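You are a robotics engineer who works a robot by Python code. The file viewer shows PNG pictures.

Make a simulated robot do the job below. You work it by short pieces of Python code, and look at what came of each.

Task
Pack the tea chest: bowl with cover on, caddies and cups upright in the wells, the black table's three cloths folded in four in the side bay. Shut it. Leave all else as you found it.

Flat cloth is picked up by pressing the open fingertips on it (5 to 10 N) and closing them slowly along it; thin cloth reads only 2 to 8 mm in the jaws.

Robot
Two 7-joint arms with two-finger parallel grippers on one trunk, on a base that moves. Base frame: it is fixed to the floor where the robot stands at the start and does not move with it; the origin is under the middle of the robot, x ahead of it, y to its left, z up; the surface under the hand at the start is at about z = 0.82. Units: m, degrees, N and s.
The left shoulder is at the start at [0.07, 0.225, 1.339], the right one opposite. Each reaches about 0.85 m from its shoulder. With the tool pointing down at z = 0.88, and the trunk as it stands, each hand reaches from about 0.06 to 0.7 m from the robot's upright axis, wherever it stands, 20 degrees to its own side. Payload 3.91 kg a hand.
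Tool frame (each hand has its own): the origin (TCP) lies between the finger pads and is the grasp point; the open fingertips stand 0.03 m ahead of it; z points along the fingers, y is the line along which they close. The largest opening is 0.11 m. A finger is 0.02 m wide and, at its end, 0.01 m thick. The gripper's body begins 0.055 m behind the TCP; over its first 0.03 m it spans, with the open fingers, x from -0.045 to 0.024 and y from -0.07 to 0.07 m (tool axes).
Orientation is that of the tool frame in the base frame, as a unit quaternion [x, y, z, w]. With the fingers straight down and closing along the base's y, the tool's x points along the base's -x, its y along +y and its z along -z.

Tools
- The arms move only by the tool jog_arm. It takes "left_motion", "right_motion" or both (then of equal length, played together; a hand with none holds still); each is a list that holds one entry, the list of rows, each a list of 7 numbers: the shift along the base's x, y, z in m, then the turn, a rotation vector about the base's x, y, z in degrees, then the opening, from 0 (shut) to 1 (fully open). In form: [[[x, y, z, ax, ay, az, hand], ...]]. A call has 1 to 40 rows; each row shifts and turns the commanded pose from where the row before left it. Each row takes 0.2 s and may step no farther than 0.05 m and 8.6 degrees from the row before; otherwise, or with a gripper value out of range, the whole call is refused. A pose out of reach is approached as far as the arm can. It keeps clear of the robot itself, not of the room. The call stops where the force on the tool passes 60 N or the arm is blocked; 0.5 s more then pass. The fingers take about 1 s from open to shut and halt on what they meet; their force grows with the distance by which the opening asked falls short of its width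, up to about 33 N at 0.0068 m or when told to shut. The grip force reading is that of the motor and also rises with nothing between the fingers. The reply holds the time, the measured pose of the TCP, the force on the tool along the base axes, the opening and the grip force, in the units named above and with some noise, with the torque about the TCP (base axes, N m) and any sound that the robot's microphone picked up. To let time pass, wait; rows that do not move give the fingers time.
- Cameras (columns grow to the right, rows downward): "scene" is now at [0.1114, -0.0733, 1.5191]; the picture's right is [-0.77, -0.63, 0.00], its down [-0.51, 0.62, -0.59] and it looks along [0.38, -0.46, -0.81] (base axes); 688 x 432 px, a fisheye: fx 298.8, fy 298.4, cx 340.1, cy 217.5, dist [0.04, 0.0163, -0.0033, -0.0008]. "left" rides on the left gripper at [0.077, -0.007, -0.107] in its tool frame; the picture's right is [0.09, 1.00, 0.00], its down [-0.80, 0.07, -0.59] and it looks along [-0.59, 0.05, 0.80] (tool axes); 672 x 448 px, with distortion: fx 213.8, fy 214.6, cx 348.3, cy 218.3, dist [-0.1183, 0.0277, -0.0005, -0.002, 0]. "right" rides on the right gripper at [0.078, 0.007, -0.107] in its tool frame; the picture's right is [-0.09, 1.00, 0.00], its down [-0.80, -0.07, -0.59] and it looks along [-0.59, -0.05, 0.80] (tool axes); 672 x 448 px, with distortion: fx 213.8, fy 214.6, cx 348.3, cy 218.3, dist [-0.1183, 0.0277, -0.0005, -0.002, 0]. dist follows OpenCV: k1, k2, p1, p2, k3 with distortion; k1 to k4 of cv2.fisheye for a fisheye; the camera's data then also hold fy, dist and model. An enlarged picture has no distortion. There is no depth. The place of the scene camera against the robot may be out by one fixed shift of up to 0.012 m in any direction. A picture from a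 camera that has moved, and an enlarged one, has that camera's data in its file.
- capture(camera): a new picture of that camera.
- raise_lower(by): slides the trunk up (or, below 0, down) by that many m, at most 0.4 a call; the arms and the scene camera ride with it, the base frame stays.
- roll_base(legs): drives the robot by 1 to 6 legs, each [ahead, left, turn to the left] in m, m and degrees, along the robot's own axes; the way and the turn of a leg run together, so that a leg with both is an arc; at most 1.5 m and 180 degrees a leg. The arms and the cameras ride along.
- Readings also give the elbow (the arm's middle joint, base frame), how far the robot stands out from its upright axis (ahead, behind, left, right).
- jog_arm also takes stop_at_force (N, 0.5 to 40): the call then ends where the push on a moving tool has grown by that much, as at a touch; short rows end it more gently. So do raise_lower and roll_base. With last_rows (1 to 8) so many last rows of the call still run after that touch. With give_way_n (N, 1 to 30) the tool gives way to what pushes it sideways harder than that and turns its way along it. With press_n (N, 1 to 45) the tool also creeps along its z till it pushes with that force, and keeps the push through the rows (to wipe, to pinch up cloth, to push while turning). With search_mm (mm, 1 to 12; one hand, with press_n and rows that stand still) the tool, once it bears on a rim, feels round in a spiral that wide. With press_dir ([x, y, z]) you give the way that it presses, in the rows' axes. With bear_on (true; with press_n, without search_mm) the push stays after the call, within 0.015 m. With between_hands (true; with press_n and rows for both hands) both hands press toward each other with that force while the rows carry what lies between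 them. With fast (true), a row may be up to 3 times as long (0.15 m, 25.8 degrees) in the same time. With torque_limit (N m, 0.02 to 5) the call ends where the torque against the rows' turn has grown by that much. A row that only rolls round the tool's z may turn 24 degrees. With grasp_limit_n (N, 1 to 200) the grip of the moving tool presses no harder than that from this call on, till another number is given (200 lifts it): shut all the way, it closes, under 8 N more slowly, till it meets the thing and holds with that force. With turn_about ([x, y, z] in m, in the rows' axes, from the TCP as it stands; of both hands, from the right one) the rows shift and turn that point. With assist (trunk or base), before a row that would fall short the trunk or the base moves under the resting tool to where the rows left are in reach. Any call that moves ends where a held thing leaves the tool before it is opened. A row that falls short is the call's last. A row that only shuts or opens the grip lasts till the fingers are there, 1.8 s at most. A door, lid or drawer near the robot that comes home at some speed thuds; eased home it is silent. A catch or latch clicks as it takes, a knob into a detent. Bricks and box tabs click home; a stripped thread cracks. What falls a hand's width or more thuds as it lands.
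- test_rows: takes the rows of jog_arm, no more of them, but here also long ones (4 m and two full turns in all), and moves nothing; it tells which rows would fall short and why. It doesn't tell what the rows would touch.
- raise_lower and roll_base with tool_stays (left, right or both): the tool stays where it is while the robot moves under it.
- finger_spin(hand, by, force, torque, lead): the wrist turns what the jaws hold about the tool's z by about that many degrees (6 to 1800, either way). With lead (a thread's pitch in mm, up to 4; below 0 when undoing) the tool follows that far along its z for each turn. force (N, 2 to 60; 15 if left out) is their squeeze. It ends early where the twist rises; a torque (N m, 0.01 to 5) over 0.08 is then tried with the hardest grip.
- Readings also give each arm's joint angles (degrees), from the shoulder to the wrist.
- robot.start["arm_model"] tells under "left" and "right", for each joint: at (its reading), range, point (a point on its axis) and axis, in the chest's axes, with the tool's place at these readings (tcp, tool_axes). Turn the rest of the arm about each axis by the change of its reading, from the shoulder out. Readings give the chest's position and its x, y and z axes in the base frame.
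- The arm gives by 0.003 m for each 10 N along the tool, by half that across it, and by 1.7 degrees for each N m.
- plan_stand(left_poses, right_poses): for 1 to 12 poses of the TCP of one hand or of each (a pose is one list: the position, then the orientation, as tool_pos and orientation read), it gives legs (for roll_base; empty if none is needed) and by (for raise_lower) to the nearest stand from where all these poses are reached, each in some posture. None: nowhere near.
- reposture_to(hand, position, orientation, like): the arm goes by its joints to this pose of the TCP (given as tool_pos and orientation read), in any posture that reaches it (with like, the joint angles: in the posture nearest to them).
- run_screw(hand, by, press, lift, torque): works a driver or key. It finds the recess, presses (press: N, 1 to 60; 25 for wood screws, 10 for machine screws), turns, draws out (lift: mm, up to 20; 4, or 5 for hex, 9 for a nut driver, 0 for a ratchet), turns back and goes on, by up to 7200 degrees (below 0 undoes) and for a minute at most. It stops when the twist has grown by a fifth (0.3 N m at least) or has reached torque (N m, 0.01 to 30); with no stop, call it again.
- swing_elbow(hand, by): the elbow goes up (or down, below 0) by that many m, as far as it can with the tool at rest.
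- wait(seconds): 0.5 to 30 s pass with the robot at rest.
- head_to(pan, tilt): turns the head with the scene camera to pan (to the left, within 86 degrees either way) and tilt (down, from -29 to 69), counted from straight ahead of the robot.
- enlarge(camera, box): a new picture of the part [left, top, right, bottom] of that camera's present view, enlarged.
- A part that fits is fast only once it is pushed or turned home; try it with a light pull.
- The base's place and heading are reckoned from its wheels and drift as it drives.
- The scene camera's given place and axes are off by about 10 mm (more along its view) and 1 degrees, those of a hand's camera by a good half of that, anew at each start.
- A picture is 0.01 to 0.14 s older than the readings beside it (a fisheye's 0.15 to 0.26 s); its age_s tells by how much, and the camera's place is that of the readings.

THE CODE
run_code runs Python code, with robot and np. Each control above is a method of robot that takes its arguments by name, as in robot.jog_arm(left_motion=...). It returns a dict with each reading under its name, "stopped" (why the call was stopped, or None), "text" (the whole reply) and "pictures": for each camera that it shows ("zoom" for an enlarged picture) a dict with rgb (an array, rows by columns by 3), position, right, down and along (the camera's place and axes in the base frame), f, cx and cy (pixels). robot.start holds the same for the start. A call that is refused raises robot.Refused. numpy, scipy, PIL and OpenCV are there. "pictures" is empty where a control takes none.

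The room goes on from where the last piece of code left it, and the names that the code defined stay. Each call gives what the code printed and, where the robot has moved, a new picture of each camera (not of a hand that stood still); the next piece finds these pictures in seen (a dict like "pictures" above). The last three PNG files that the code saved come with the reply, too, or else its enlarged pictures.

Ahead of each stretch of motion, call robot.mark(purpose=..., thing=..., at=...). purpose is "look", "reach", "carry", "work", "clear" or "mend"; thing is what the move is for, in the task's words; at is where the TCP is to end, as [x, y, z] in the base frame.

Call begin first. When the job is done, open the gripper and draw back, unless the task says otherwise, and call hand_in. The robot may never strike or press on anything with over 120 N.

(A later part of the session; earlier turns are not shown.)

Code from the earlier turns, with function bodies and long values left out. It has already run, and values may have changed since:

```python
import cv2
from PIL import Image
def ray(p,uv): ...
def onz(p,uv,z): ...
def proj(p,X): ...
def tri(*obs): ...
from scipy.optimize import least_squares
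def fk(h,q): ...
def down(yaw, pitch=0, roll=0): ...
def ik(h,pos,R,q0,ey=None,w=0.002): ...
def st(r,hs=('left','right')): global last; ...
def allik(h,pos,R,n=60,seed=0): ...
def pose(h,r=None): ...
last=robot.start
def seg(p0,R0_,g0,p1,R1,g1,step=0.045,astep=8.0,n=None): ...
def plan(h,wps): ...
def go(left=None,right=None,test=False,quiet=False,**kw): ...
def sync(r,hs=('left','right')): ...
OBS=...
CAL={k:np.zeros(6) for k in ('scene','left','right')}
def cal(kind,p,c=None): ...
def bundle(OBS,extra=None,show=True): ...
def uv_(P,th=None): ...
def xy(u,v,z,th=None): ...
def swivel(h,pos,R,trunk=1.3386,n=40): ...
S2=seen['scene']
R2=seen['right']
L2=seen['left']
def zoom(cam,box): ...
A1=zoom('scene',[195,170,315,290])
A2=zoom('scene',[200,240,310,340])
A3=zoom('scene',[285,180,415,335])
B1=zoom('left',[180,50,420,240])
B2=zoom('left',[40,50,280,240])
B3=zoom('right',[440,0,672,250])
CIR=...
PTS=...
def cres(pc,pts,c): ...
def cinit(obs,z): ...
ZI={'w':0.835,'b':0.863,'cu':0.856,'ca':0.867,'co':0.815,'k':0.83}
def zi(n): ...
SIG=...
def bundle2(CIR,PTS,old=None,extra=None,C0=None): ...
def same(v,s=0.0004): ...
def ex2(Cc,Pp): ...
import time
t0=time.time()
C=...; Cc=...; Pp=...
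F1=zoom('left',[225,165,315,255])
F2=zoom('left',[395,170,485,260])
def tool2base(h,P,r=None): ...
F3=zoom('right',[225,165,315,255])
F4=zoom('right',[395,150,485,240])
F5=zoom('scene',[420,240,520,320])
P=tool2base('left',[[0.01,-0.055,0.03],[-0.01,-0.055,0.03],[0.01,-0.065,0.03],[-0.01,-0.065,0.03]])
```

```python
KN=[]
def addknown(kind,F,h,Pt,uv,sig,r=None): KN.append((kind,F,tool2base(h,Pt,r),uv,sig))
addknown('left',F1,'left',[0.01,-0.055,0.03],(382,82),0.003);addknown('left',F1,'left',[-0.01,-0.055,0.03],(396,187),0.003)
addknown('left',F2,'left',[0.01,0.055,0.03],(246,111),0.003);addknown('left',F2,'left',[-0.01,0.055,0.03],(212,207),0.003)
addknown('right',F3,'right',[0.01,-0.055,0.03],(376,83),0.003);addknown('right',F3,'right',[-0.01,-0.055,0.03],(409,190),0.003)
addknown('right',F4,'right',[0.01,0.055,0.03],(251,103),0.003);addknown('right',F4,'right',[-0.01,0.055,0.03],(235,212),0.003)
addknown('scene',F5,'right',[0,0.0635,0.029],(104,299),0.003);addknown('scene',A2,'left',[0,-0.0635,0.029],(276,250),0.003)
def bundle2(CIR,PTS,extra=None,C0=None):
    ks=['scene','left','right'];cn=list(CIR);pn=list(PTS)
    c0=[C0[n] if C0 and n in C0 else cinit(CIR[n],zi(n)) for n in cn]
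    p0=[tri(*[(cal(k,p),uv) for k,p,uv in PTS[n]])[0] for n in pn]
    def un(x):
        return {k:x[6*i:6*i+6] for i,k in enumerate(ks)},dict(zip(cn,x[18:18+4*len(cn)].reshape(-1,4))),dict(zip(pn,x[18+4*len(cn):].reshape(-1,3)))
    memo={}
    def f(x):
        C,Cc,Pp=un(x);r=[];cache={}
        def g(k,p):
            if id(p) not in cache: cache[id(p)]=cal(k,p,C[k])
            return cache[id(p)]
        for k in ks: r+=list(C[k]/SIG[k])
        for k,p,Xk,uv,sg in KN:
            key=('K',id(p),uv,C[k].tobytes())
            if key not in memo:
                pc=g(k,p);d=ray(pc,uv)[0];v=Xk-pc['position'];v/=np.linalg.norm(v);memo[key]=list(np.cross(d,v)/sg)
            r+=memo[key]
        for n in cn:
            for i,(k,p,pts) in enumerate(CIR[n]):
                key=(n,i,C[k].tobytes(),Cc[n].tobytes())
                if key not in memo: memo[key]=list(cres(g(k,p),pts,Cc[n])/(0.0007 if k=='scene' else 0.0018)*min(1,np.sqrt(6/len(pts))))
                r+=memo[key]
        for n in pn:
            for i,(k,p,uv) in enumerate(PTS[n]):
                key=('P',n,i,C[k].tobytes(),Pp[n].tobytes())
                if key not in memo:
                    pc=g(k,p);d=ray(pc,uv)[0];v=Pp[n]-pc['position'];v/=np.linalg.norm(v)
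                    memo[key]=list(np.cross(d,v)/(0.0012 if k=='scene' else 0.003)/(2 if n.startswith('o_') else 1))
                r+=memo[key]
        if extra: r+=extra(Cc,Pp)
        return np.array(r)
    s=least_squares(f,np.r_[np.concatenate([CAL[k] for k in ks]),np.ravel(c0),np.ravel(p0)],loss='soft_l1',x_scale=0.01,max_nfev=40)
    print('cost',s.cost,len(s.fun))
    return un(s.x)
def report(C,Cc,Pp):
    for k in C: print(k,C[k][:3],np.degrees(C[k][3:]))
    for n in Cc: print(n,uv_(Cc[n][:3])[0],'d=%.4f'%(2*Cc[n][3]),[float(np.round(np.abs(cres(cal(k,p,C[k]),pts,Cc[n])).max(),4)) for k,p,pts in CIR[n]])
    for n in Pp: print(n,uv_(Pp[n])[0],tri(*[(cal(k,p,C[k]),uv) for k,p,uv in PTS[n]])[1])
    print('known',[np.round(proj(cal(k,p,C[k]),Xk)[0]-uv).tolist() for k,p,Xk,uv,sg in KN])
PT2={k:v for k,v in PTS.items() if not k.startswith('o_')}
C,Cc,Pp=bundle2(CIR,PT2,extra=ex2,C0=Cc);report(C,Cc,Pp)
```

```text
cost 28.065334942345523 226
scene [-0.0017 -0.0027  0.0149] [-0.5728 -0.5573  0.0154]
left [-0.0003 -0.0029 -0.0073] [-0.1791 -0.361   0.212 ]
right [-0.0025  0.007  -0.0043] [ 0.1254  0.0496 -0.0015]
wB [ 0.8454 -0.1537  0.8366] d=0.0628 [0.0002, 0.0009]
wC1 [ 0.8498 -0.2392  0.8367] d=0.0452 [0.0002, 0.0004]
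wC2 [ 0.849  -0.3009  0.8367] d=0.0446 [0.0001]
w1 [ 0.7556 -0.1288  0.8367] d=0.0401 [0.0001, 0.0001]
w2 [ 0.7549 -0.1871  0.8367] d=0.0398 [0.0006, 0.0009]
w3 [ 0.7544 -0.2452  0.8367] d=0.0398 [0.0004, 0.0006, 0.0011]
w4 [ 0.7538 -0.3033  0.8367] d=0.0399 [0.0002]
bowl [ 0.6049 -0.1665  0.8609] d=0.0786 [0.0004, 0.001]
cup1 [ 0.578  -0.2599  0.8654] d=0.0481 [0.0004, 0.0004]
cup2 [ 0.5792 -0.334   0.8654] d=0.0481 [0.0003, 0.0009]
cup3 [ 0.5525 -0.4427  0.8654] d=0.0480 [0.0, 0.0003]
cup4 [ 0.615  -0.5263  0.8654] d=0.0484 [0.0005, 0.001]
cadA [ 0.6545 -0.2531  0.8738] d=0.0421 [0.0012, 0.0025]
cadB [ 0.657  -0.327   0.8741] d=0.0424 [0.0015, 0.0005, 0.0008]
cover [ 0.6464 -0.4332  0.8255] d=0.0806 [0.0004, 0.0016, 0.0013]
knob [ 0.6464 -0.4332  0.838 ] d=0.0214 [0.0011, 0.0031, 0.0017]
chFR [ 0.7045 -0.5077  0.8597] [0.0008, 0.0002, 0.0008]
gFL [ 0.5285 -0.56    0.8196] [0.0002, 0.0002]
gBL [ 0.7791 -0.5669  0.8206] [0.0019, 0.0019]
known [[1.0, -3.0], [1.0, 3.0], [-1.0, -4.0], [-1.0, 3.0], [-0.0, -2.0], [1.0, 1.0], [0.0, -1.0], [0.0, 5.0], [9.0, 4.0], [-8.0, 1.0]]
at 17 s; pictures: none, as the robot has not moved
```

```python
CAL.update(C)
a1=cal('scene',A1);a2=cal('scene',A2);a3=cal('scene',A3);s2=cal('scene',S2)
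TH=-23.6
for n in Cc: print(n,uv_(Cc[n][:3])[0])
print('insert corners',uv_(onz(a1,[(179,191),(593,188),(110,440),(570,460)],0.8367)))
print('outer top',uv_(onz(a1,[(152,154),(68,444)],0.86)),uv_(onz(a3,[(388,60),(402,324),(0,62)],0.86)))
print('front inner top',uv_(onz(a3,[(386,315),(0,317)],0.86)),uv_(onz(a1,[(160,465),(680,462)],0.86)))
for z in (0.824,0.826,0.828): print('bay floor',z,uv_(onz(a3,[(146,102),(372,101),(118,315),(383,313)],z)))
print('divider',uv_(onz(a3,[(120,73),(130,73),(97,317),(108,317)],0.855)))
for z in (0.824,0.826,0.828): print('well bottom far edge',z,uv_(onz(a1,[(270,230),(425,235),(540,235)],z)))
LZ=zoom('scene',[190,100,380,210])
LZ2=zoom('right',[520,190,672,350])
LZ3=zoom('left',[80,270,260,445])
```

```text
wB [ 0.847  -0.1448  0.8366]
wC1 [ 0.8523 -0.2302  0.8367]
wC2 [ 0.8521 -0.2919  0.8367]
w1 [ 0.7569 -0.1209  0.8367]
w2 [ 0.7568 -0.1792  0.8367]
w3 [ 0.7569 -0.2373  0.8367]
w4 [ 0.757  -0.2954  0.8367]
bowl [ 0.6066 -0.1602  0.8609]
cup1 [ 0.5806 -0.2538  0.8654]
cup2 [ 0.5827 -0.3279  0.8654]
cup3 [ 0.5571 -0.4369  0.8654]
cup4 [ 0.6205 -0.5198  0.8654]
cadA [ 0.6572 -0.2462  0.8738]
cadB [ 0.6604 -0.3201  0.8741]
cover [ 0.6509 -0.4264  0.8255]
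knob [ 0.6509 -0.4264  0.838 ]
insert corners [[ 0.897  -0.092   0.8367]
 [ 0.8966 -0.3193  0.8367]
 [ 0.7431 -0.0933  0.8367]
 [ 0.73   -0.321   0.8367]]
outer top [[ 0.9044 -0.084   0.86  ]
 [ 0.7286 -0.086   0.86  ]] [[ 0.9039 -0.5015  0.86  ]
 [ 0.7101 -0.5007  0.86  ]
 [ 0.9051 -0.2449  0.86  ]]
front inner top [[ 0.7159 -0.4918  0.86  ]
 [ 0.7167 -0.2693  0.86  ]] [[ 0.7171 -0.1325  0.86  ]
 [ 0.7164 -0.3771  0.86  ]]
bay floor 0.824 [[ 0.8981 -0.3381  0.824 ]
 [ 0.8973 -0.4921  0.824 ]
 [ 0.736  -0.3313  0.824 ]
 [ 0.7359 -0.4927  0.824 ]]
bay floor 0.826 [[ 0.8966 -0.3384  0.826 ]
 [ 0.8958 -0.492   0.826 ]
 [ 0.7349 -0.3317  0.826 ]
 [ 0.7348 -0.4925  0.826 ]]
bay floor 0.828 [[ 0.8951 -0.3387  0.828 ]
 [ 0.8942 -0.4918  0.828 ]
 [ 0.7339 -0.332   0.828 ]
 [ 0.7338 -0.4924  0.828 ]]
divider [[ 0.8989 -0.3242  0.855 ]
 [ 0.8988 -0.3308  0.855 ]
 [ 0.7187 -0.3244  0.855 ]
 [ 0.7187 -0.3308  0.855 ]]
well bottom far edge 0.824 [[ 0.8793 -0.1417  0.824 ]
 [ 0.875  -0.2274  0.824 ]
 [ 0.8743 -0.2904  0.824 ]]
well bottom far edge 0.826 [[ 0.8778 -0.1426  0.826 ]
 [ 0.8735 -0.2281  0.826 ]
 [ 0.8729 -0.2909  0.826 ]]
well bottom far edge 0.828 [[ 0.8764 -0.1434  0.828 ]
 [ 0.8721 -0.2287  0.828 ]
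 [ 0.8714 -0.2914  0.828 ]]
at 17 s; pictures: 064_zoom.png, 065_zoom.png, 066_zoom.png
```

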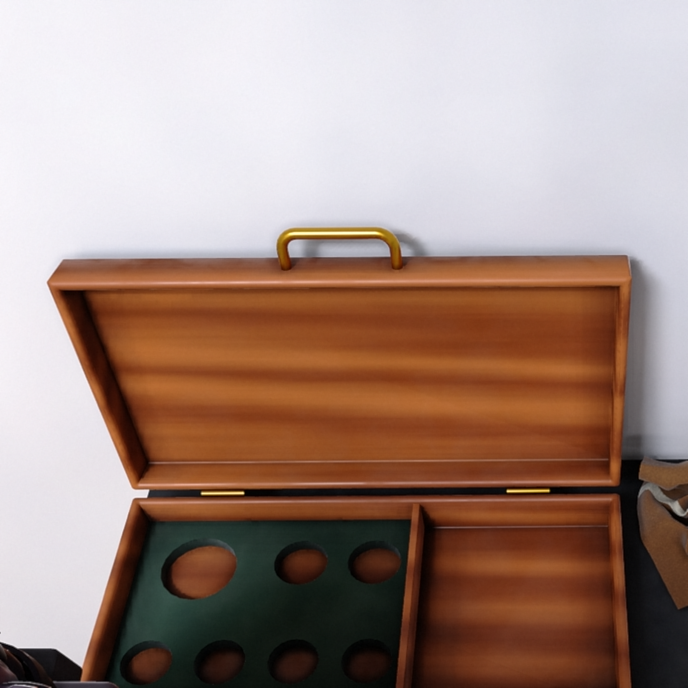

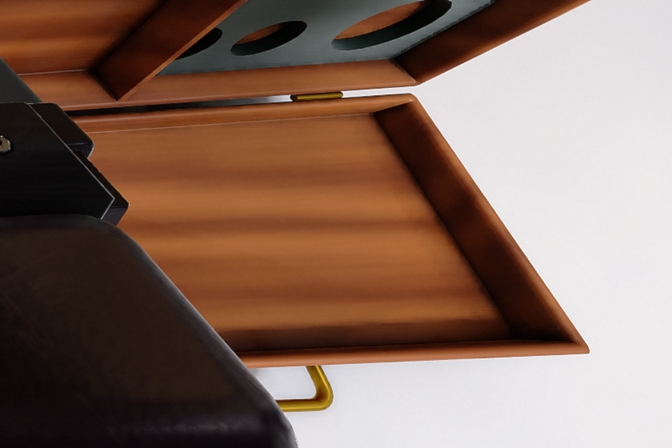

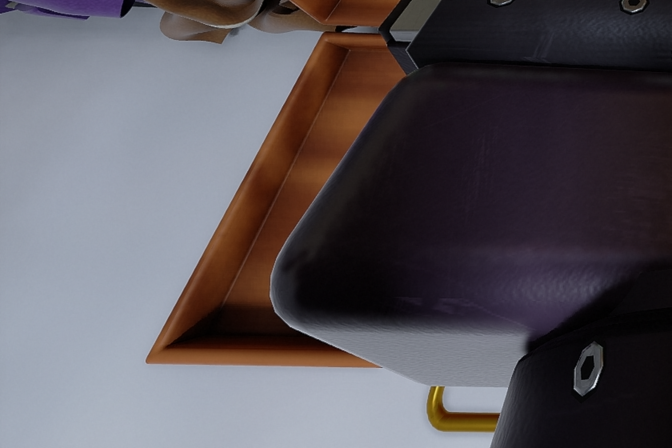

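```python
lz=cal('scene',LZ);lz2=cal('right',LZ2);lz3=cal('left',LZ3)
def T(*o):
    X_,e=tri(*o);return uv_(X_)[0],e
print('lid TL',T((lz,(47,283)),(lz2,(590,352))))
print('lid TR',T((lz,(631,277)),(lz3,(146,362))))
print('lid BL',T((lz,(132,489)),(lz2,(413,94))))
print('hinge',T((lz,(222,493)),(lz2,(317,97))))
print('panel TL',T((lz,(84,291)),(lz2,(512,336))))
print('handle L corner',T((lz,(285,237)),(lz2,(323,401))))
print('handle R corner',T((lz,(392,235)),(lz3,(439,418))))
print(last['robot x, y, heading'],uv_(last['chest position']))
def D(yaw=0,pitch=0,roll=0): return down(TH+yaw,pitch,roll)
def W(u,v,z,R=None,g=None,**k):
    d=dict(p=xy(u,v,z),**k)
    if R is not None: d['R']=R
    if g is not None: d['g']=g
    return d
def where(h,r=None): return uv_((r or last)[h+'_tool_pos'])[0]
print(where('left'),where('right'))
for yaw in (0,20,-20,40,-40):
    print(yaw);go(left=[W(0.6066,-0.160,0.915,D(yaw)),W(0.6066,-0.160,0.878),W(0.6066,-0.160,0.935),W(0.847,-0.145,0.935,D(0)),W(0.847,-0.145,0.883),W(0.847,-0.145,0.93),W(0.651,-0.426,0.92),W(0.651,-0.426,0.86),W(0.651,-0.426,0.92),W(0.847,-0.145,0.93),W(0.847,-0.145,0.90)],test=True)
```

```text
lid TL (array([ 0.9436, -0.0853,  1.0562]), [0.0006, 0.0006])
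lid TR (array([ 0.9444, -0.5002,  1.0557]), [0.0006, 0.0006])
lid BL (array([ 0.9115, -0.0832,  0.8645]), [0.0006, 0.0006])
hinge (array([ 0.9083, -0.1606,  0.8624]), [0.0009, 0.0009])
panel TL (array([ 0.9566, -0.1041,  1.0417]), [0.004, 0.004])
handle L corner (array([ 0.9625, -0.2573,  1.0786]), [0.0005, 0.0005])
handle R corner (array([ 0.9663, -0.3298,  1.0778]), [0.0023, 0.0023])
[0.0316, -0.5009, -24.1] [[ 0.2342 -0.4449  1.3388]]
[ 0.6251 -0.1493  0.9399] [ 0.5893 -0.6982  1.0001]
0
36 rows: left hand would fall short: row 1, 2, 5, 20, 21, 22, 23, 35, 36 (row 1: the arm would meet the robot's body; short by 0.015 m and 5.0 degrees; another posture of the arm reaches the last pose; with assist the robot looks for a place from which the rows are in reach)
20
37 rows: left hand would fall short: row 1, 2, 3, 6, 23, 24 (row 1: the arm would meet the robot's body; short by 0.011 m and 8.0 degrees; another posture of the arm reaches the last pose; with assist the robot looks for a place from which the rows are in reach)
-20
37 rows: left hand would fall short: row 8, 9, 10, 11, 12, 17, 18, 19, 20, 21, 22, 23, 24, 36, 37 (row 8: the arm would meet the robot's body; short by 0.025 m and 2.0 degrees; another posture of the arm reaches the last pose; with assist the robot looks for a place from which the rows are in reach)
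40
40 rows: left hand would fall short: row 1, 2, 3, 4, 5, 6, 9 (row 1: the arm would meet the robot's body; short by 0.005 m and 7.0 degrees; another posture of the arm reaches the last pose; with assist the robot looks for a place from which the rows are in reach)
-40
40 rows: left hand would fall short: row 21, 22, 23, 24, 25, 26, 27, 36, 37, 38, 39, 40 (row 21: the arm would meet the robot's body; short by 0.009 m and 0.0 degrees; another posture of the arm reaches the last pose; with assist the robot looks for a place from which the rows are in reach)
at 17 s; pictures: scene
```

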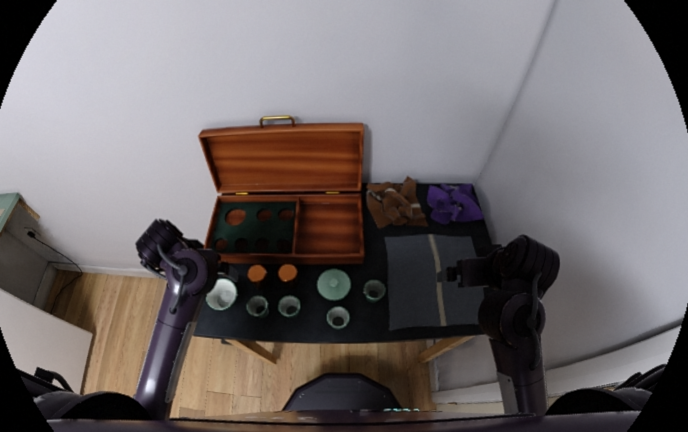

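```python
for first in ([W(0.615,-0.155,0.93,D(30,14))],[W(0.615,-0.155,0.925,D(45,10))],[W(0.615,-0.155,0.92,D(35,8))]):
  for yaw in (45,55):
    print(yaw);go(left=first+[W(0.6066,-0.160,0.905,D(yaw)),W(0.6066,-0.160,0.878),W(0.6066,-0.160,0.935),W(0.847,-0.145,0.935),W(0.847,-0.145,0.883),W(0.847,-0.145,0.93),W(0.651,-0.426,0.92),W(0.651,-0.426,0.86),W(0.651,-0.426,0.92)],test=True)
```

```text
45
32 rows: left hand would fall short: row 1, 2, 3, 4, 5, 6, 7, 10, 25, 26, 27, 28, 30 (row 1: the arm would meet the robot's body; short by 0.004 m and 7.0 degrees; another posture of the arm reaches the last pose; with assist the robot looks for a place from which the rows are in reach)
55
33 rows: left hand would fall short: row 1, 2, 3, 4, 5, 6, 7, 8, 11, 26, 27, 28, 29, 31 (row 1: the arm would meet the robot's body; short by 0.004 m and 7.0 degrees; another posture of the arm reaches the last pose; with assist the robot looks for a place from which the rows are in reach)
45
33 rows: left hand would fall short: row 1, 2, 3, 4, 5, 6, 8, 11, 26, 27, 28, 29, 31 (row 1: the arm would meet the robot's body; short by 0.003 m and 7.0 degrees; another posture of the arm reaches the last pose; with assist the robot looks for a place from which the rows are in reach)
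55
33 rows: left hand would fall short: row 1, 2, 3, 4, 5, 6, 7, 8, 11, 26, 27, 28, 29 (row 1: the arm would meet the robot's body; short by 0.003 m and 7.0 degrees; another posture of the arm reaches the last pose; with assist the robot looks for a place from which the rows are in reach)
45
32 rows: left hand would fall short: row 1, 2, 3, 4, 5, 6, 7, 10, 25, 26, 27, 28 (row 1: the arm would meet the robot's body; short by 0.004 m and 7.0 degrees; another posture of the arm reaches the last pose; with assist the robot looks for a place from which the rows are in reach)
55
33 rows: left hand would fall short: row 1, 2, 3, 4, 5, 6, 7, 8, 11, 26, 27, 28, 29 (row 1: the arm would meet the robot's body; short by 0.004 m and 7.0 degrees; another posture of the arm reaches the last pose; with assist the robot looks for a place from which the rows are in reach)
at 17 s; pictures: scene
```

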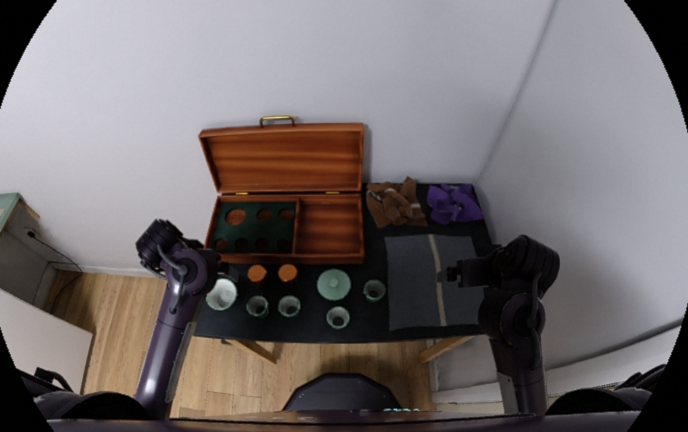

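```python
def segd(c,a,b):
    t=np.clip((c-a)@(b-a)/((b-a)@(b-a)),0,1);return np.linalg.norm(c-a-t*(b-a))
def camd(h,q):
    p,R,P=fk(h,q);c=p+R@np.array([0.085,-0.007 if h=='left' else 0.007,-0.115])
    return round(segd(c,P[3],P[4]),3),round(segd(c,P[4],P[5]),3)
for n,h,q in [('start','left',[13.4,-6.0,-35.5,94.3,9.3,-108.7,27.0]),('limit','left',[7.1,-5.2,-25.8,101.6,-4.6,-110.2,30.6]),('limit2','left',[7,-6,-25,102,-8,-110,33]),('now','left',last['left_joint angles']),('rightnow','right',last['right_joint angles']),('refused','left',[-7.4,12,-1.3,113.9,36.5,-109.9,-32])]:
    print(n,camd(h,q))
for yaw in (-45,-60,-90):
    print(yaw);go(left=[W(0.6066,-0.160,0.905,D(yaw)),W(0.6066,-0.160,0.878),W(0.6066,-0.160,0.925),W(0.847,-0.145,0.925),W(0.847,-0.145,0.883),W(0.847,-0.145,0.925),W(0.651,-0.426,0.91),W(0.651,-0.426,0.86)],test=True)
```

```text
start (np.float64(0.068), np.float64(0.068))
limit (np.float64(0.068), np.float64(0.07))
limit2 (np.float64(0.07), np.float64(0.072))
now (np.float64(0.071), np.float64(0.089))
rightnow (np.float64(0.073), np.float64(0.076))
refused (np.float64(0.051), np.float64(0.063))
-45
27 rows: left hand would fall short: row 25 (row 25: the arm would meet the robot's body; short by 0.009 m and 0.0 degrees; another posture of the arm reaches the last pose; with assist the robot looks for a place from which the rows are in reach)
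-60
29 rows: every row is in reach
-90
33 rows: every row is in reach
at 17 s; pictures: scene
```

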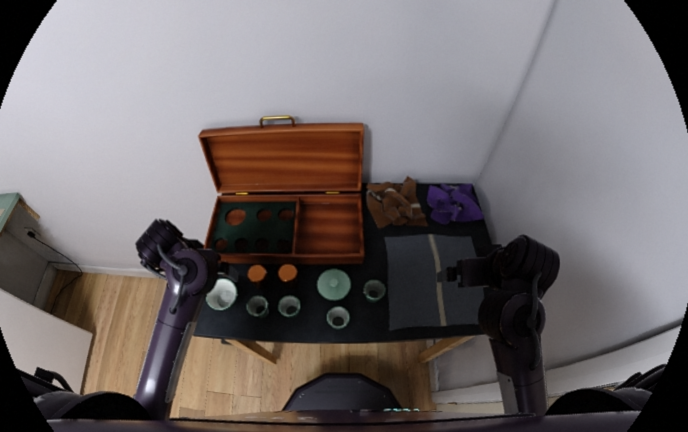

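```python
def Wt(u,v,z,R,d,g=None,**k):
    # put the pad point lying d ahead of the TCP at (u,v,z)
    w=dict(p=xy(u,v,z)-R.apply([0,0,d]),R=R,**k)
    if g is not None: w['g']=g
    return w
def safe(left=None,right=None,**kw):
    a={}
    for h,w in (('left',left),('right',right)):
        if w is not None: a[h]=plan(h,w)[0]
    n=max(len(v) for v in a.values())
    for h in a: a[h]+=[[0,0,0,0,0,0,a[h][-1][6]]]*(n-len(a[h]))
    t=robot.test_rows(**{h+'_motion':[a[h]] for h in a})
    if 'every row is in reach' not in t['text']: raise RuntimeError('not moved: '+t['text'])
    return go(left=left,right=right,**kw)
def mk(purpose,thing,w): robot.mark(purpose=purpose,thing=thing,at=[float(x) for x in (w['p'] if isinstance(w,dict) else w)])
RB=D(-40,15)
go(left=[Wt(0.6066,-0.160,0.89,RB,0.02,0.9),Wt(0.6066,-0.160,0.86,RB,0.02),Wt(0.6066,-0.160,0.92,RB,0.02),Wt(0.847,-0.145,0.92,RB,0.02),Wt(0.847,-0.145,0.865,RB,0.02),Wt(0.847,-0.145,0.91,RB,0.02)],test=True)
w=Wt(0.6066,-0.160,0.89,RB,0.02,0.9)
mk('reach','bowl',Wt(0.6066,-0.160,0.86,RB,0.02))
r=safe(left=[w])
L3=seen_l=r['pictures'].get('left');print(r['pictures'].keys())
```

```text
17 rows: left hand would fall short: row 6 (row 6: the arm would meet the robot's body; short by 0.01 m and 0.0 degrees; another posture of the arm reaches the last pose; with assist the robot looks for a place from which the rows are in reach)
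t=18.8 stopped=None
 left pos [ 0.4894 -0.3848  0.9095] F [-0.4 -0.1 -0.1] w 0.0990 gf 0.1 elbow [ 0.134 -0.348  1.044] q [ -12.   -9.   12.  117.   53.  -97. -106.] | ["left joints allow a turn about the tool's z of: [0.0, -60.0]"]
dict_keys([])
at 19 s; pictures: scene, left
```

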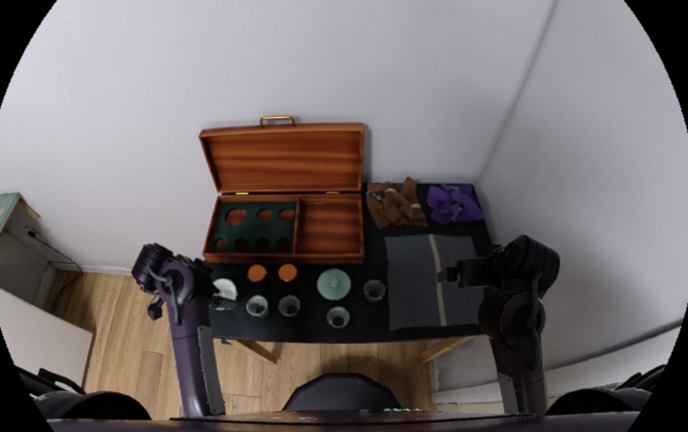

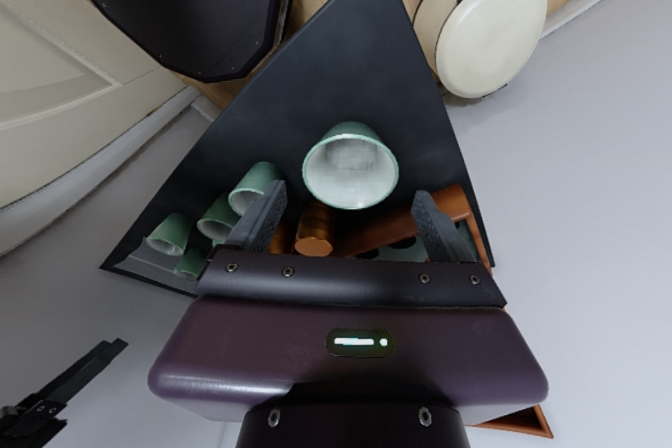

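```python
def circ(c,n=72):
    a=np.linspace(0,2*np.pi,n,endpoint=False)
    return np.c_[c[0]+c[3]*np.cos(a),c[1]+c[3]*np.sin(a),np.full(n,c[2])]
def overlay(kind,p,circles=(),pts=(),name='ov.png',scale=1):
    im=np.ascontiguousarray(p['rgb']).copy();pc=cal(kind,p)
    if scale!=1: im=cv2.resize(im,None,fx=scale,fy=scale,interpolation=cv2.INTER_CUBIC)
    for c in circles:
        for q in proj(pc,circ(c)): cv2.circle(im,tuple(int(round(x)) for x in np.clip((q+0.5)*scale-0.5,-9e3,9e3)),1,(255,0,0),-1)
    for X_ in pts:
        q=proj(pc,X_)[0];cv2.drawMarker(im,tuple(int(round(x)) for x in np.clip((q+0.5)*scale-0.5,-9e3,9e3)),(255,255,0),cv2.MARKER_CROSS,9,1)
    Image.fromarray(im).save(name)
L3=zoom('left',[200,100,480,290])
overlay('left',L3,list(Cc.values()))
```

```text
at 19 s; pictures: ov.png
```

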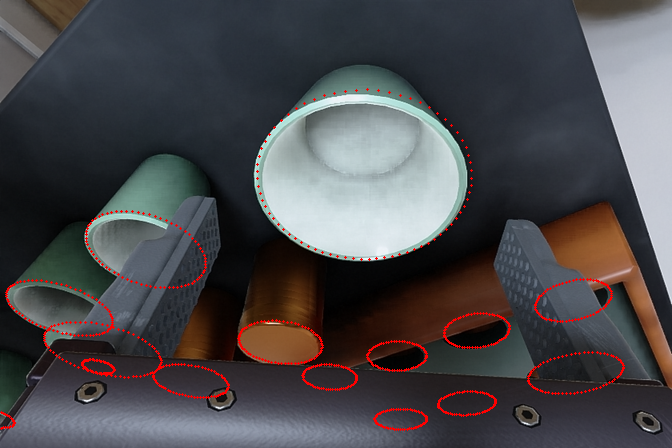

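```python
CIR['bowl'].append(('left',L3,[(254,180),(467,182),(361,93),(361,261)]))
CIR['cadA'].append(('left',L3,[(238,342),(322,345),(280,323),(280,365)]))
CIR['cup1'].append(('left',L3,[(86,238),(120,212),(112,272)]))
C,Cc,Pp=bundle2(CIR,PT2,extra=ex2,C0=Cc);report(C,Cc,Pp);CAL.update(C)
b=uv_(Cc['bowl'][:3])[0];wb=uv_(Cc['wB'][:3])[0]
for mid in [(b[0]+0.01,b[1],0.905),(b[0]+0.03,b[1],0.912)]:
    go(left=[Wt(*b,RB,0.02),Wt(b[0],b[1],b[2]+0.02,RB,0.02),Wt(*mid,RB,0.02),Wt(0.68,-0.155,0.92,RB,0.02),Wt(wb[0],wb[1],0.92,RB,0.02),Wt(wb[0],wb[1],0.865,RB,0.02),Wt(wb[0],wb[1],0.91,RB,0.02)],test=True)
```

```text
cost 32.12789084681015 237
scene [-0.0031 -0.0046  0.0142] [-0.7292 -0.4607 -0.0445]
left [ 0.     -0.0031 -0.0077] [-0.2025 -0.5136  0.1488]
right [-0.0029  0.0073 -0.0045] [0.2079 0.1724 0.0563]
wB [ 0.8452 -0.1455  0.8381] d=0.0626 [0.0002, 0.001]
wC1 [ 0.8505 -0.2307  0.8381] d=0.0450 [0.0003, 0.0005]
wC2 [ 0.8505 -0.2922  0.8381] d=0.0445 [0.0001]
w1 [ 0.7554 -0.1216  0.8381] d=0.0400 [0.0002, 0.0002]
w2 [ 0.7553 -0.1796  0.8381] d=0.0396 [0.0006, 0.0011]
w3 [ 0.7555 -0.2375  0.8381] d=0.0397 [0.0003, 0.0005, 0.0012]
w4 [ 0.7557 -0.2955  0.8381] d=0.0398 [0.0002]
bowl [ 0.6052 -0.1607  0.8631] d=0.0778 [0.0004, 0.0019, 0.0024]
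cup1 [ 0.58   -0.2538  0.8663] d=0.0480 [0.0004, 0.0004, 0.0012]
cup2 [ 0.582  -0.3278  0.8663] d=0.0481 [0.0003, 0.001]
cup3 [ 0.5565 -0.4368  0.8663] d=0.0480 [0.0, 0.0003]
cup4 [ 0.6199 -0.5198  0.8663] d=0.0483 [0.0004, 0.0007]
cadA [ 0.6564 -0.2462  0.8751] d=0.0422 [0.0011, 0.0038, 0.0018]
cadB [ 0.6595 -0.3201  0.8752] d=0.0424 [0.0016, 0.0004, 0.0008]
cover [ 0.6501 -0.4265  0.8267] d=0.0805 [0.0003, 0.0015, 0.0011]
knob [ 0.65   -0.4264  0.8392] d=0.0214 [0.001, 0.0029, 0.0016]
chFR [ 0.7088 -0.5003  0.8609] [0.0008, 0.0003, 0.001]
gFL [ 0.5337 -0.5544  0.8206] [0.0002, 0.0002]
gBL [ 0.7841 -0.5586  0.8215] [0.002, 0.002]
known [[3.0, -2.0], [3.0, 3.0], [-0.0, -2.0], [-1.0, 4.0], [-0.0, -2.0], [1.0, 1.0], [-1.0, -1.0], [-1.0, 5.0], [8.0, 5.0], [-7.0, 1.0]]
12 rows: every row is in reach
12 rows: every row is in reach
at 19 s; pictures: scene
```

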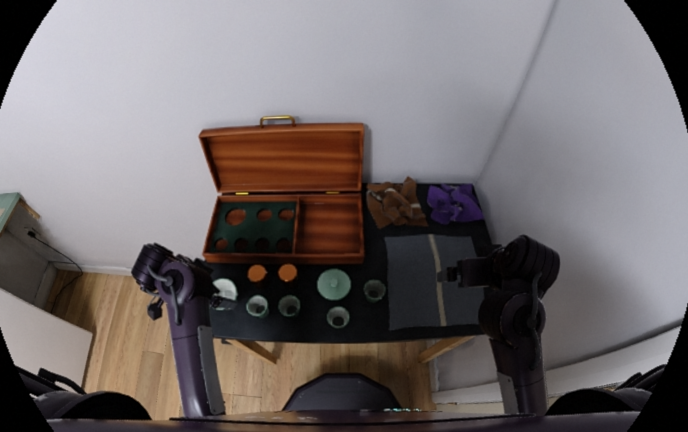

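```python
b=np.array([0.6055,-0.1605,0.861])
r=safe(left=[Wt(*b,RB,0.02,0.86,step=0.016),dict(g=0.0,n=1)],grasp_limit_n=14)
print(r['left_width'])
```

```text
t=21.8 stopped=None
 left pos [ 0.488  -0.3849  0.8807] F [-0.9  0.2  2.1] w 0.0770 gf 12.1 elbow [ 0.153 -0.361  1.042] q [  -7.  -10.   13.  110.   76.  -94. -129.] | ["left joints allow a turn about the tool's z of: [0.0, -90.0]"]
0.077
at 22 s; pictures: scene, left
```

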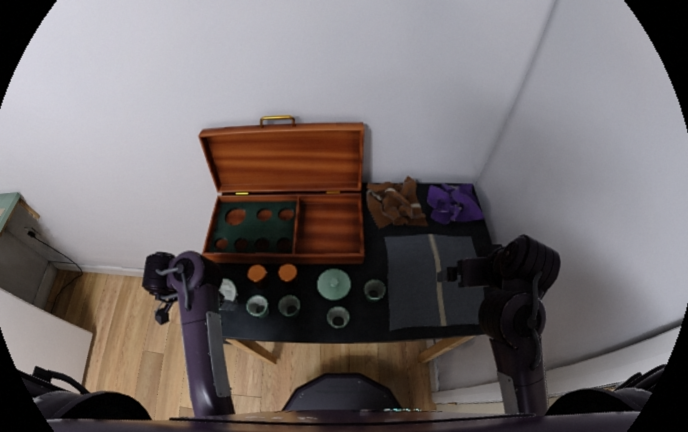

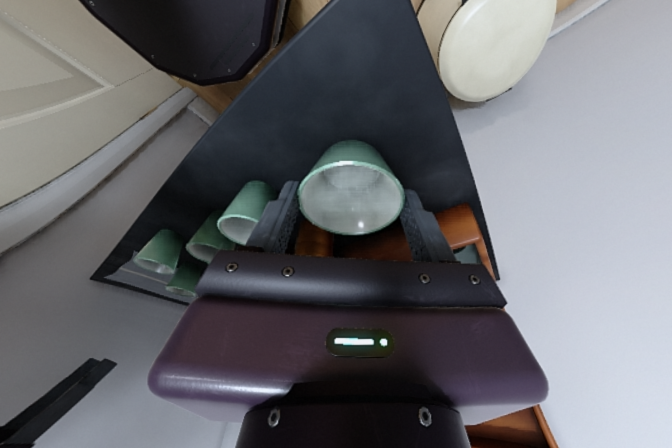

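```python
wb=np.array([0.846,-0.145])
mk('carry','bowl',Wt(*wb,0.866,RB,0.02))
r=safe(left=[Wt(b[0],b[1],0.881,RB,0.02,step=0.02),Wt(b[0]+0.02,b[1],0.91,RB,0.02),Wt(0.67,-0.155,0.922,RB,0.02),Wt(0.80,-0.148,0.922,RB,0.02),Wt(wb[0]-0.012,wb[1],0.912,RB,0.02),Wt(*wb,0.893,RB,0.02)])
L4=zoom('left',[220,100,480,275]);overlay('left',L4,list(Cc[k] for k in Cc if k[0]=='w'))
S4=zoom('scene',[190,150,320,280])
```

```text
t=24.1 stopped=None
 left pos [ 0.7151 -0.4674  0.9128] F [-1.7 -0.4  0.2] w 0.0770 gf 11.8 elbow [ 0.352 -0.424  1.106] q [  36.   -6.   22.   63.   51.  -84. -107.] | ["left joints allow a turn about the tool's z of: [220.0, -360.0]"]
at 24 s; pictures: scene, left, ov.png
```

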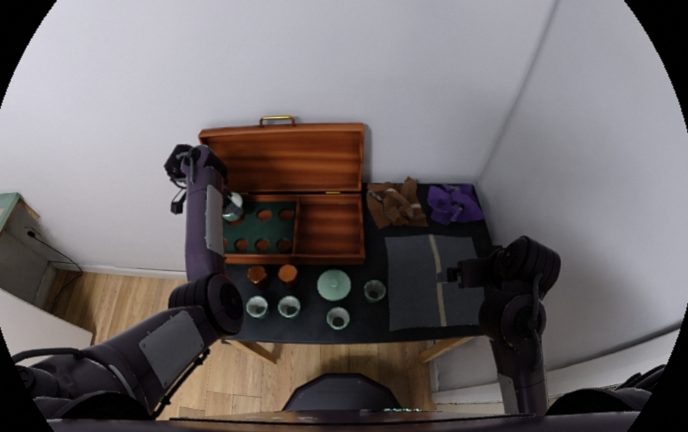

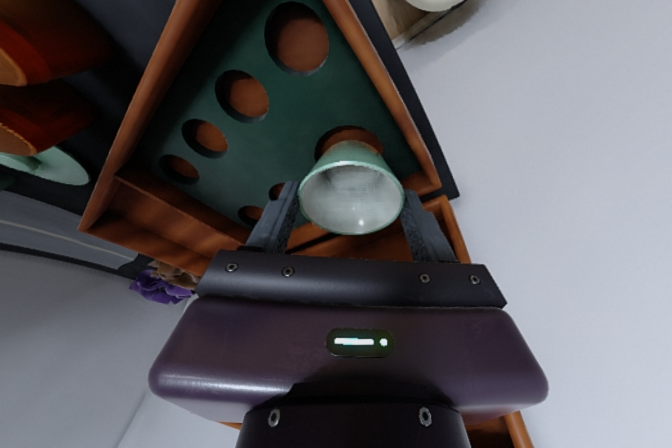

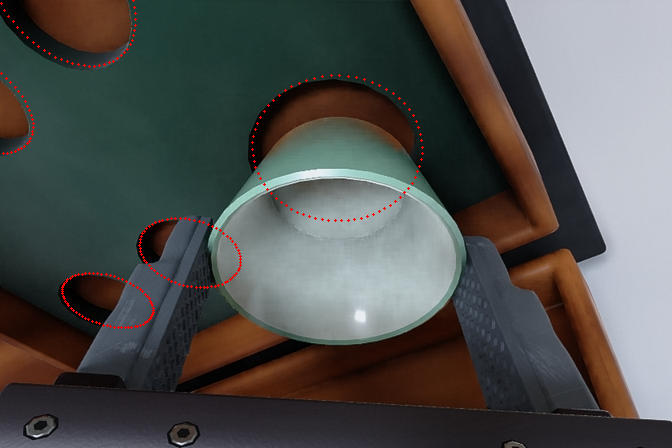

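```python
L5=zoom('left',[140,0,380,200])
overlay('left',L5,list(Cc[k] for k in Cc if k[0]=='w'))
```

```text
at 24 s; pictures: ov.png
```

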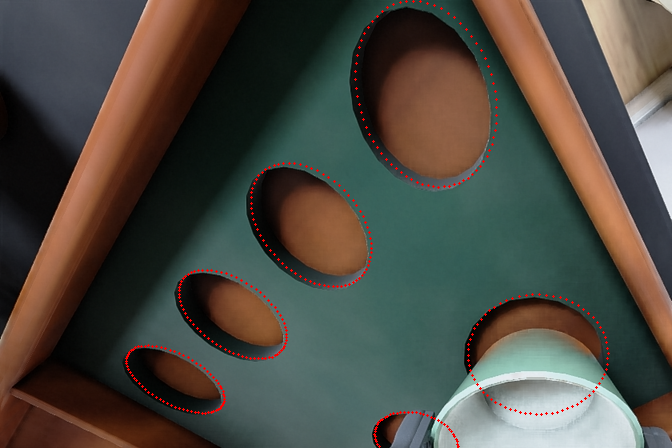

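```python
CIR['w1'].append(('left',L5,[(350,80),(492,120),(403,8),(440,191)]))
CIR['w2'].append(('left',L5,[(247,197),(371,255),(280,166),(337,289)]))
CIR['w3'].append(('left',L5,[(175,292),(286,340),(200,270),(258,361)]))
CIR['w4'].append(('left',L5,[(123,362),(224,400),(142,347),(205,414)]))
CIR['wB'].append(('left',L4,[(248,155),(330,78),(414,135),(280,91),(385,94)]))
C,Cc,Pp=bundle2(CIR,PT2,extra=ex2,C0=Cc);report(C,Cc,Pp);CAL.update(C)
wb=uv_(Cc['wB'][:3])[0][:2]
r=safe(left=[Wt(*wb,0.876,RB,0.02,step=0.01),Wt(*wb,0.863,RB,0.02,step=0.003)],stop_at_force=5)
print(uv_(tool2base('left',[0,0,0.02])))
```

```text
cost 40.383091628740054 258
scene [-0.0047 -0.0053  0.0129] [-0.7979 -0.2802  0.0099]
left [ 0.0008 -0.0035 -0.0082] [-0.374  -0.7905  0.1706]
right [-0.003   0.0074 -0.0049] [0.2544 0.195  0.0961]
wB [ 0.844  -0.1471  0.8393] d=0.0622 [0.0005, 0.0007, 0.0015]
wC1 [ 0.8497 -0.2318  0.8391] d=0.0450 [0.0002, 0.0003]
wC2 [ 0.8496 -0.2933  0.8392] d=0.0444 [0.0001]
w1 [ 0.7552 -0.1228  0.8392] d=0.0400 [0.0003, 0.0017, 0.002]
w2 [ 0.7551 -0.1804  0.839 ] d=0.0401 [0.0007, 0.0014, 0.0026]
w3 [ 0.7549 -0.2384  0.8391] d=0.0404 [0.0007, 0.001, 0.0007, 0.0014]
w4 [ 0.7549 -0.2963  0.8392] d=0.0402 [0.0004, 0.0017]
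bowl [ 0.6052 -0.1608  0.8631] d=0.0780 [0.0003, 0.0018, 0.0025]
cup1 [ 0.5796 -0.2538  0.8668] d=0.0481 [0.0004, 0.0002, 0.001]
cup2 [ 0.5814 -0.328   0.8669] d=0.0481 [0.0002, 0.0005]
cup3 [ 0.5559 -0.437   0.8668] d=0.0481 [0.0002, 0.0006]
cup4 [ 0.6192 -0.5201  0.8669] d=0.0483 [0.0006, 0.001]
cadA [ 0.6561 -0.2465  0.8757] d=0.0423 [0.0013, 0.0037, 0.0014]
cadB [ 0.6589 -0.3205  0.8759] d=0.0424 [0.0018, 0.0006, 0.0007]
cover [ 0.6492 -0.427   0.8278] d=0.0804 [0.0003, 0.0015, 0.0012]
knob [ 0.6492 -0.4269  0.8402] d=0.0214 [0.0009, 0.0029, 0.0016]
chFR [ 0.7076 -0.5009  0.8623] [0.0008, 0.0003, 0.0011]
gFL [ 0.5328 -0.5547  0.8217] [0.0001, 0.0001]
gBL [ 0.7828 -0.5593  0.8226] [0.0023, 0.0023]
known [[4.0, -2.0], [5.0, 3.0], [-1.0, -3.0], [-1.0, 3.0], [1.0, -1.0], [2.0, 1.0], [-1.0, -1.0], [-1.0, 5.0], [6.0, 3.0], [-7.0, 1.0]]
t=26.2 stopped=stopped in row 7 (left hand): the force on the tool changed by as much as was asked; the commanded pose now lies on the row's line, as far along as the tool got
 left pos [ 0.7128 -0.469   0.8886] F [-1.1 -0.9  0.9] w 0.0770 gf 11.4 elbow [ 0.349 -0.431  1.106] q [  36.   -8.   26.   61.   47.  -79. -106.] | ["left joints allow a turn about the tool's z of: [270.0, -360.0]", "stopped in row 7 (left hand): the force on the tool changed by as much as was asked; the commanded pose now lies on the row's line, as far along as the tool got"]
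[[ 0.845  -0.1477  0.8693]]
at 26 s; pictures: scene, left
```

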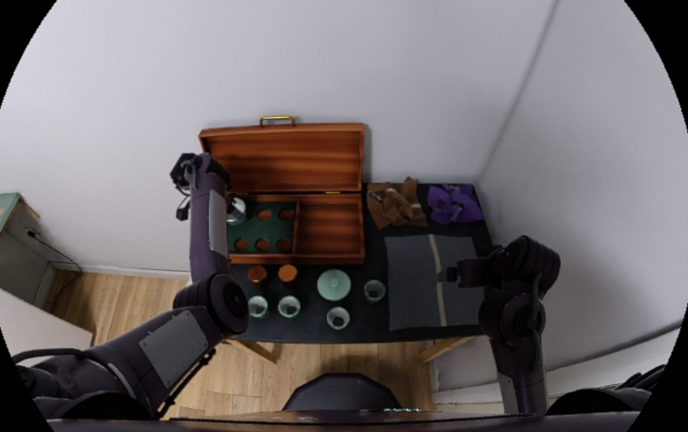

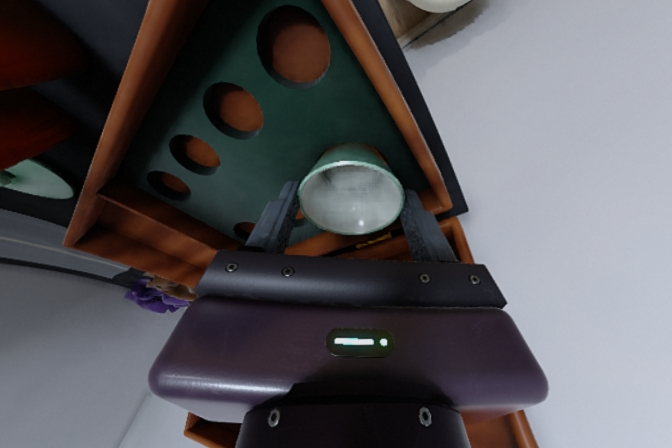

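```python
r=safe(left=[Wt(0.8448,-0.147,0.8673,RB,0.02,n=1),dict(n=2)])
print(uv_(tool2base('left',[0,0,0.02])))
L6=zoom('left',[260,110,440,260])
```

```text
t=26.9 stopped=None
 left pos [ 0.7127 -0.4686  0.8886] F [-0.6 -2.   4.4] w 0.0770 gf 11.8 elbow [ 0.349 -0.431  1.107] q [  36.   -8.   26.   60.   47.  -79. -106.] | ["left joints allow a turn about the tool's z of: [270.0, -360.0]"]
[[ 0.8447 -0.1474  0.8693]]
at 27 s; pictures: scene, 106_zoom.png
```

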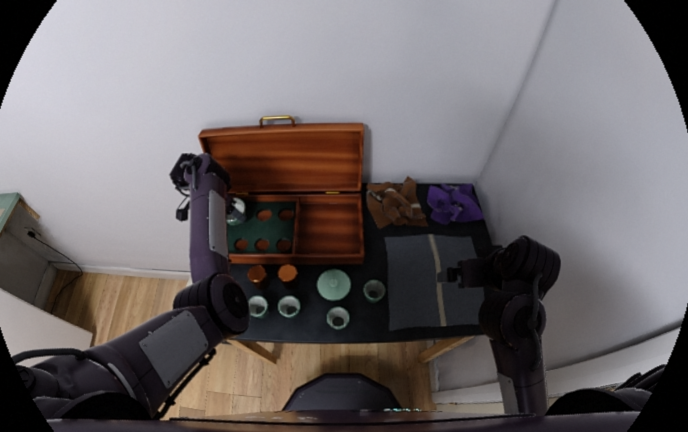

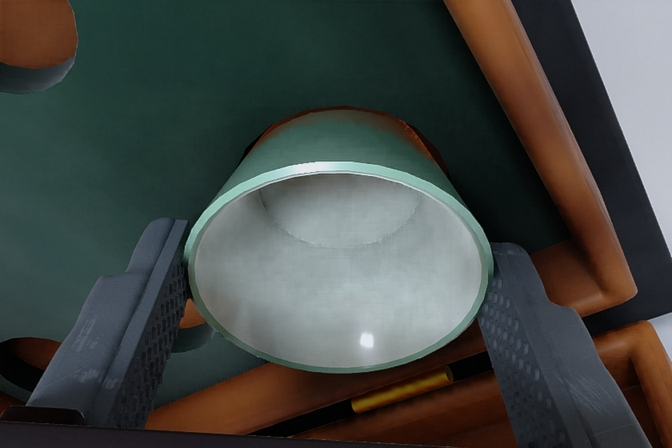

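```python
mk('clear','bowl',Wt(0.8448,-0.147,0.905,RB,0.02))
r=safe(left=[Wt(0.8448,-0.147,0.869,RB,0.02,0.775,n=1),dict(n=1),Wt(0.842,-0.147,0.90,RB,0.02,step=0.02)],quiet=True)
RC=D(-50,8)
k=uv_(Cc['knob'][:3])[0]
mk('reach','cover',Wt(k[0],k[1],0.834,RC,0.03))
go(left=[Wt(0.78,-0.23,0.91,RC,0.03,0.6),Wt(k[0]+0.02,k[1]+0.03,0.895,RC,0.03,0.4),Wt(k[0],k[1],0.865,RC,0.03),Wt(k[0],k[1],0.834,RC,0.03),Wt(k[0],k[1],0.89,RC,0.03),Wt(0.72,-0.40,0.91,RC,0.03),Wt(0.845,-0.147,0.91,RC,0.03),Wt(0.845,-0.147,0.875,RC,0.03)],test=True)
r=safe(left=[Wt(0.78,-0.23,0.91,RC,0.03,0.6),Wt(k[0]+0.02,k[1]+0.03,0.895,RC,0.03,0.4),Wt(k[0],k[1],0.865,RC,0.03)])
L7=zoom('left',[250,80,450,240]);overlay('left',L7,[Cc['cover'],Cc['knob']])
S7=zoom('scene',[195,170,315,290])
```

```text
23 rows: every row is in reach
t=31.3 stopped=None
 left pos [ 0.4214 -0.6463  0.8954] F [-0.9 -0.3 -0.3] w 0.0450 gf 0.1 elbow [ 0.232 -0.356  1.042] q [  7.   0. -44.  95.  67. -96. -72.] | ["left joints allow a turn about the tool's z of: [190.0, -30.0]"]
at 31 s; pictures: scene, left, ov.png
```

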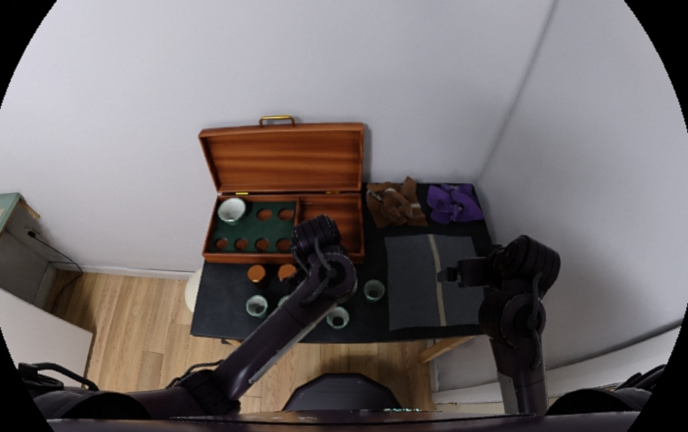

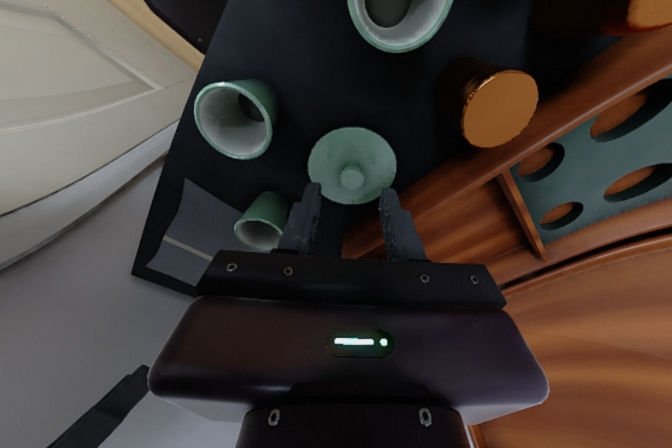

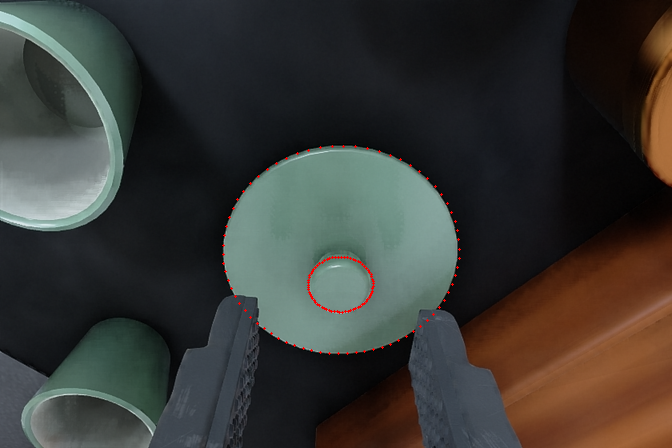

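```python
L8=zoom('left',[320,150,385,200])
S7=zoom('scene',[205,185,265,245])
L9=zoom('left',[420,30,672,260])
```

```text
at 31 s; pictures: 116_zoom.png, 117_zoom.png, 118_zoom.png
```

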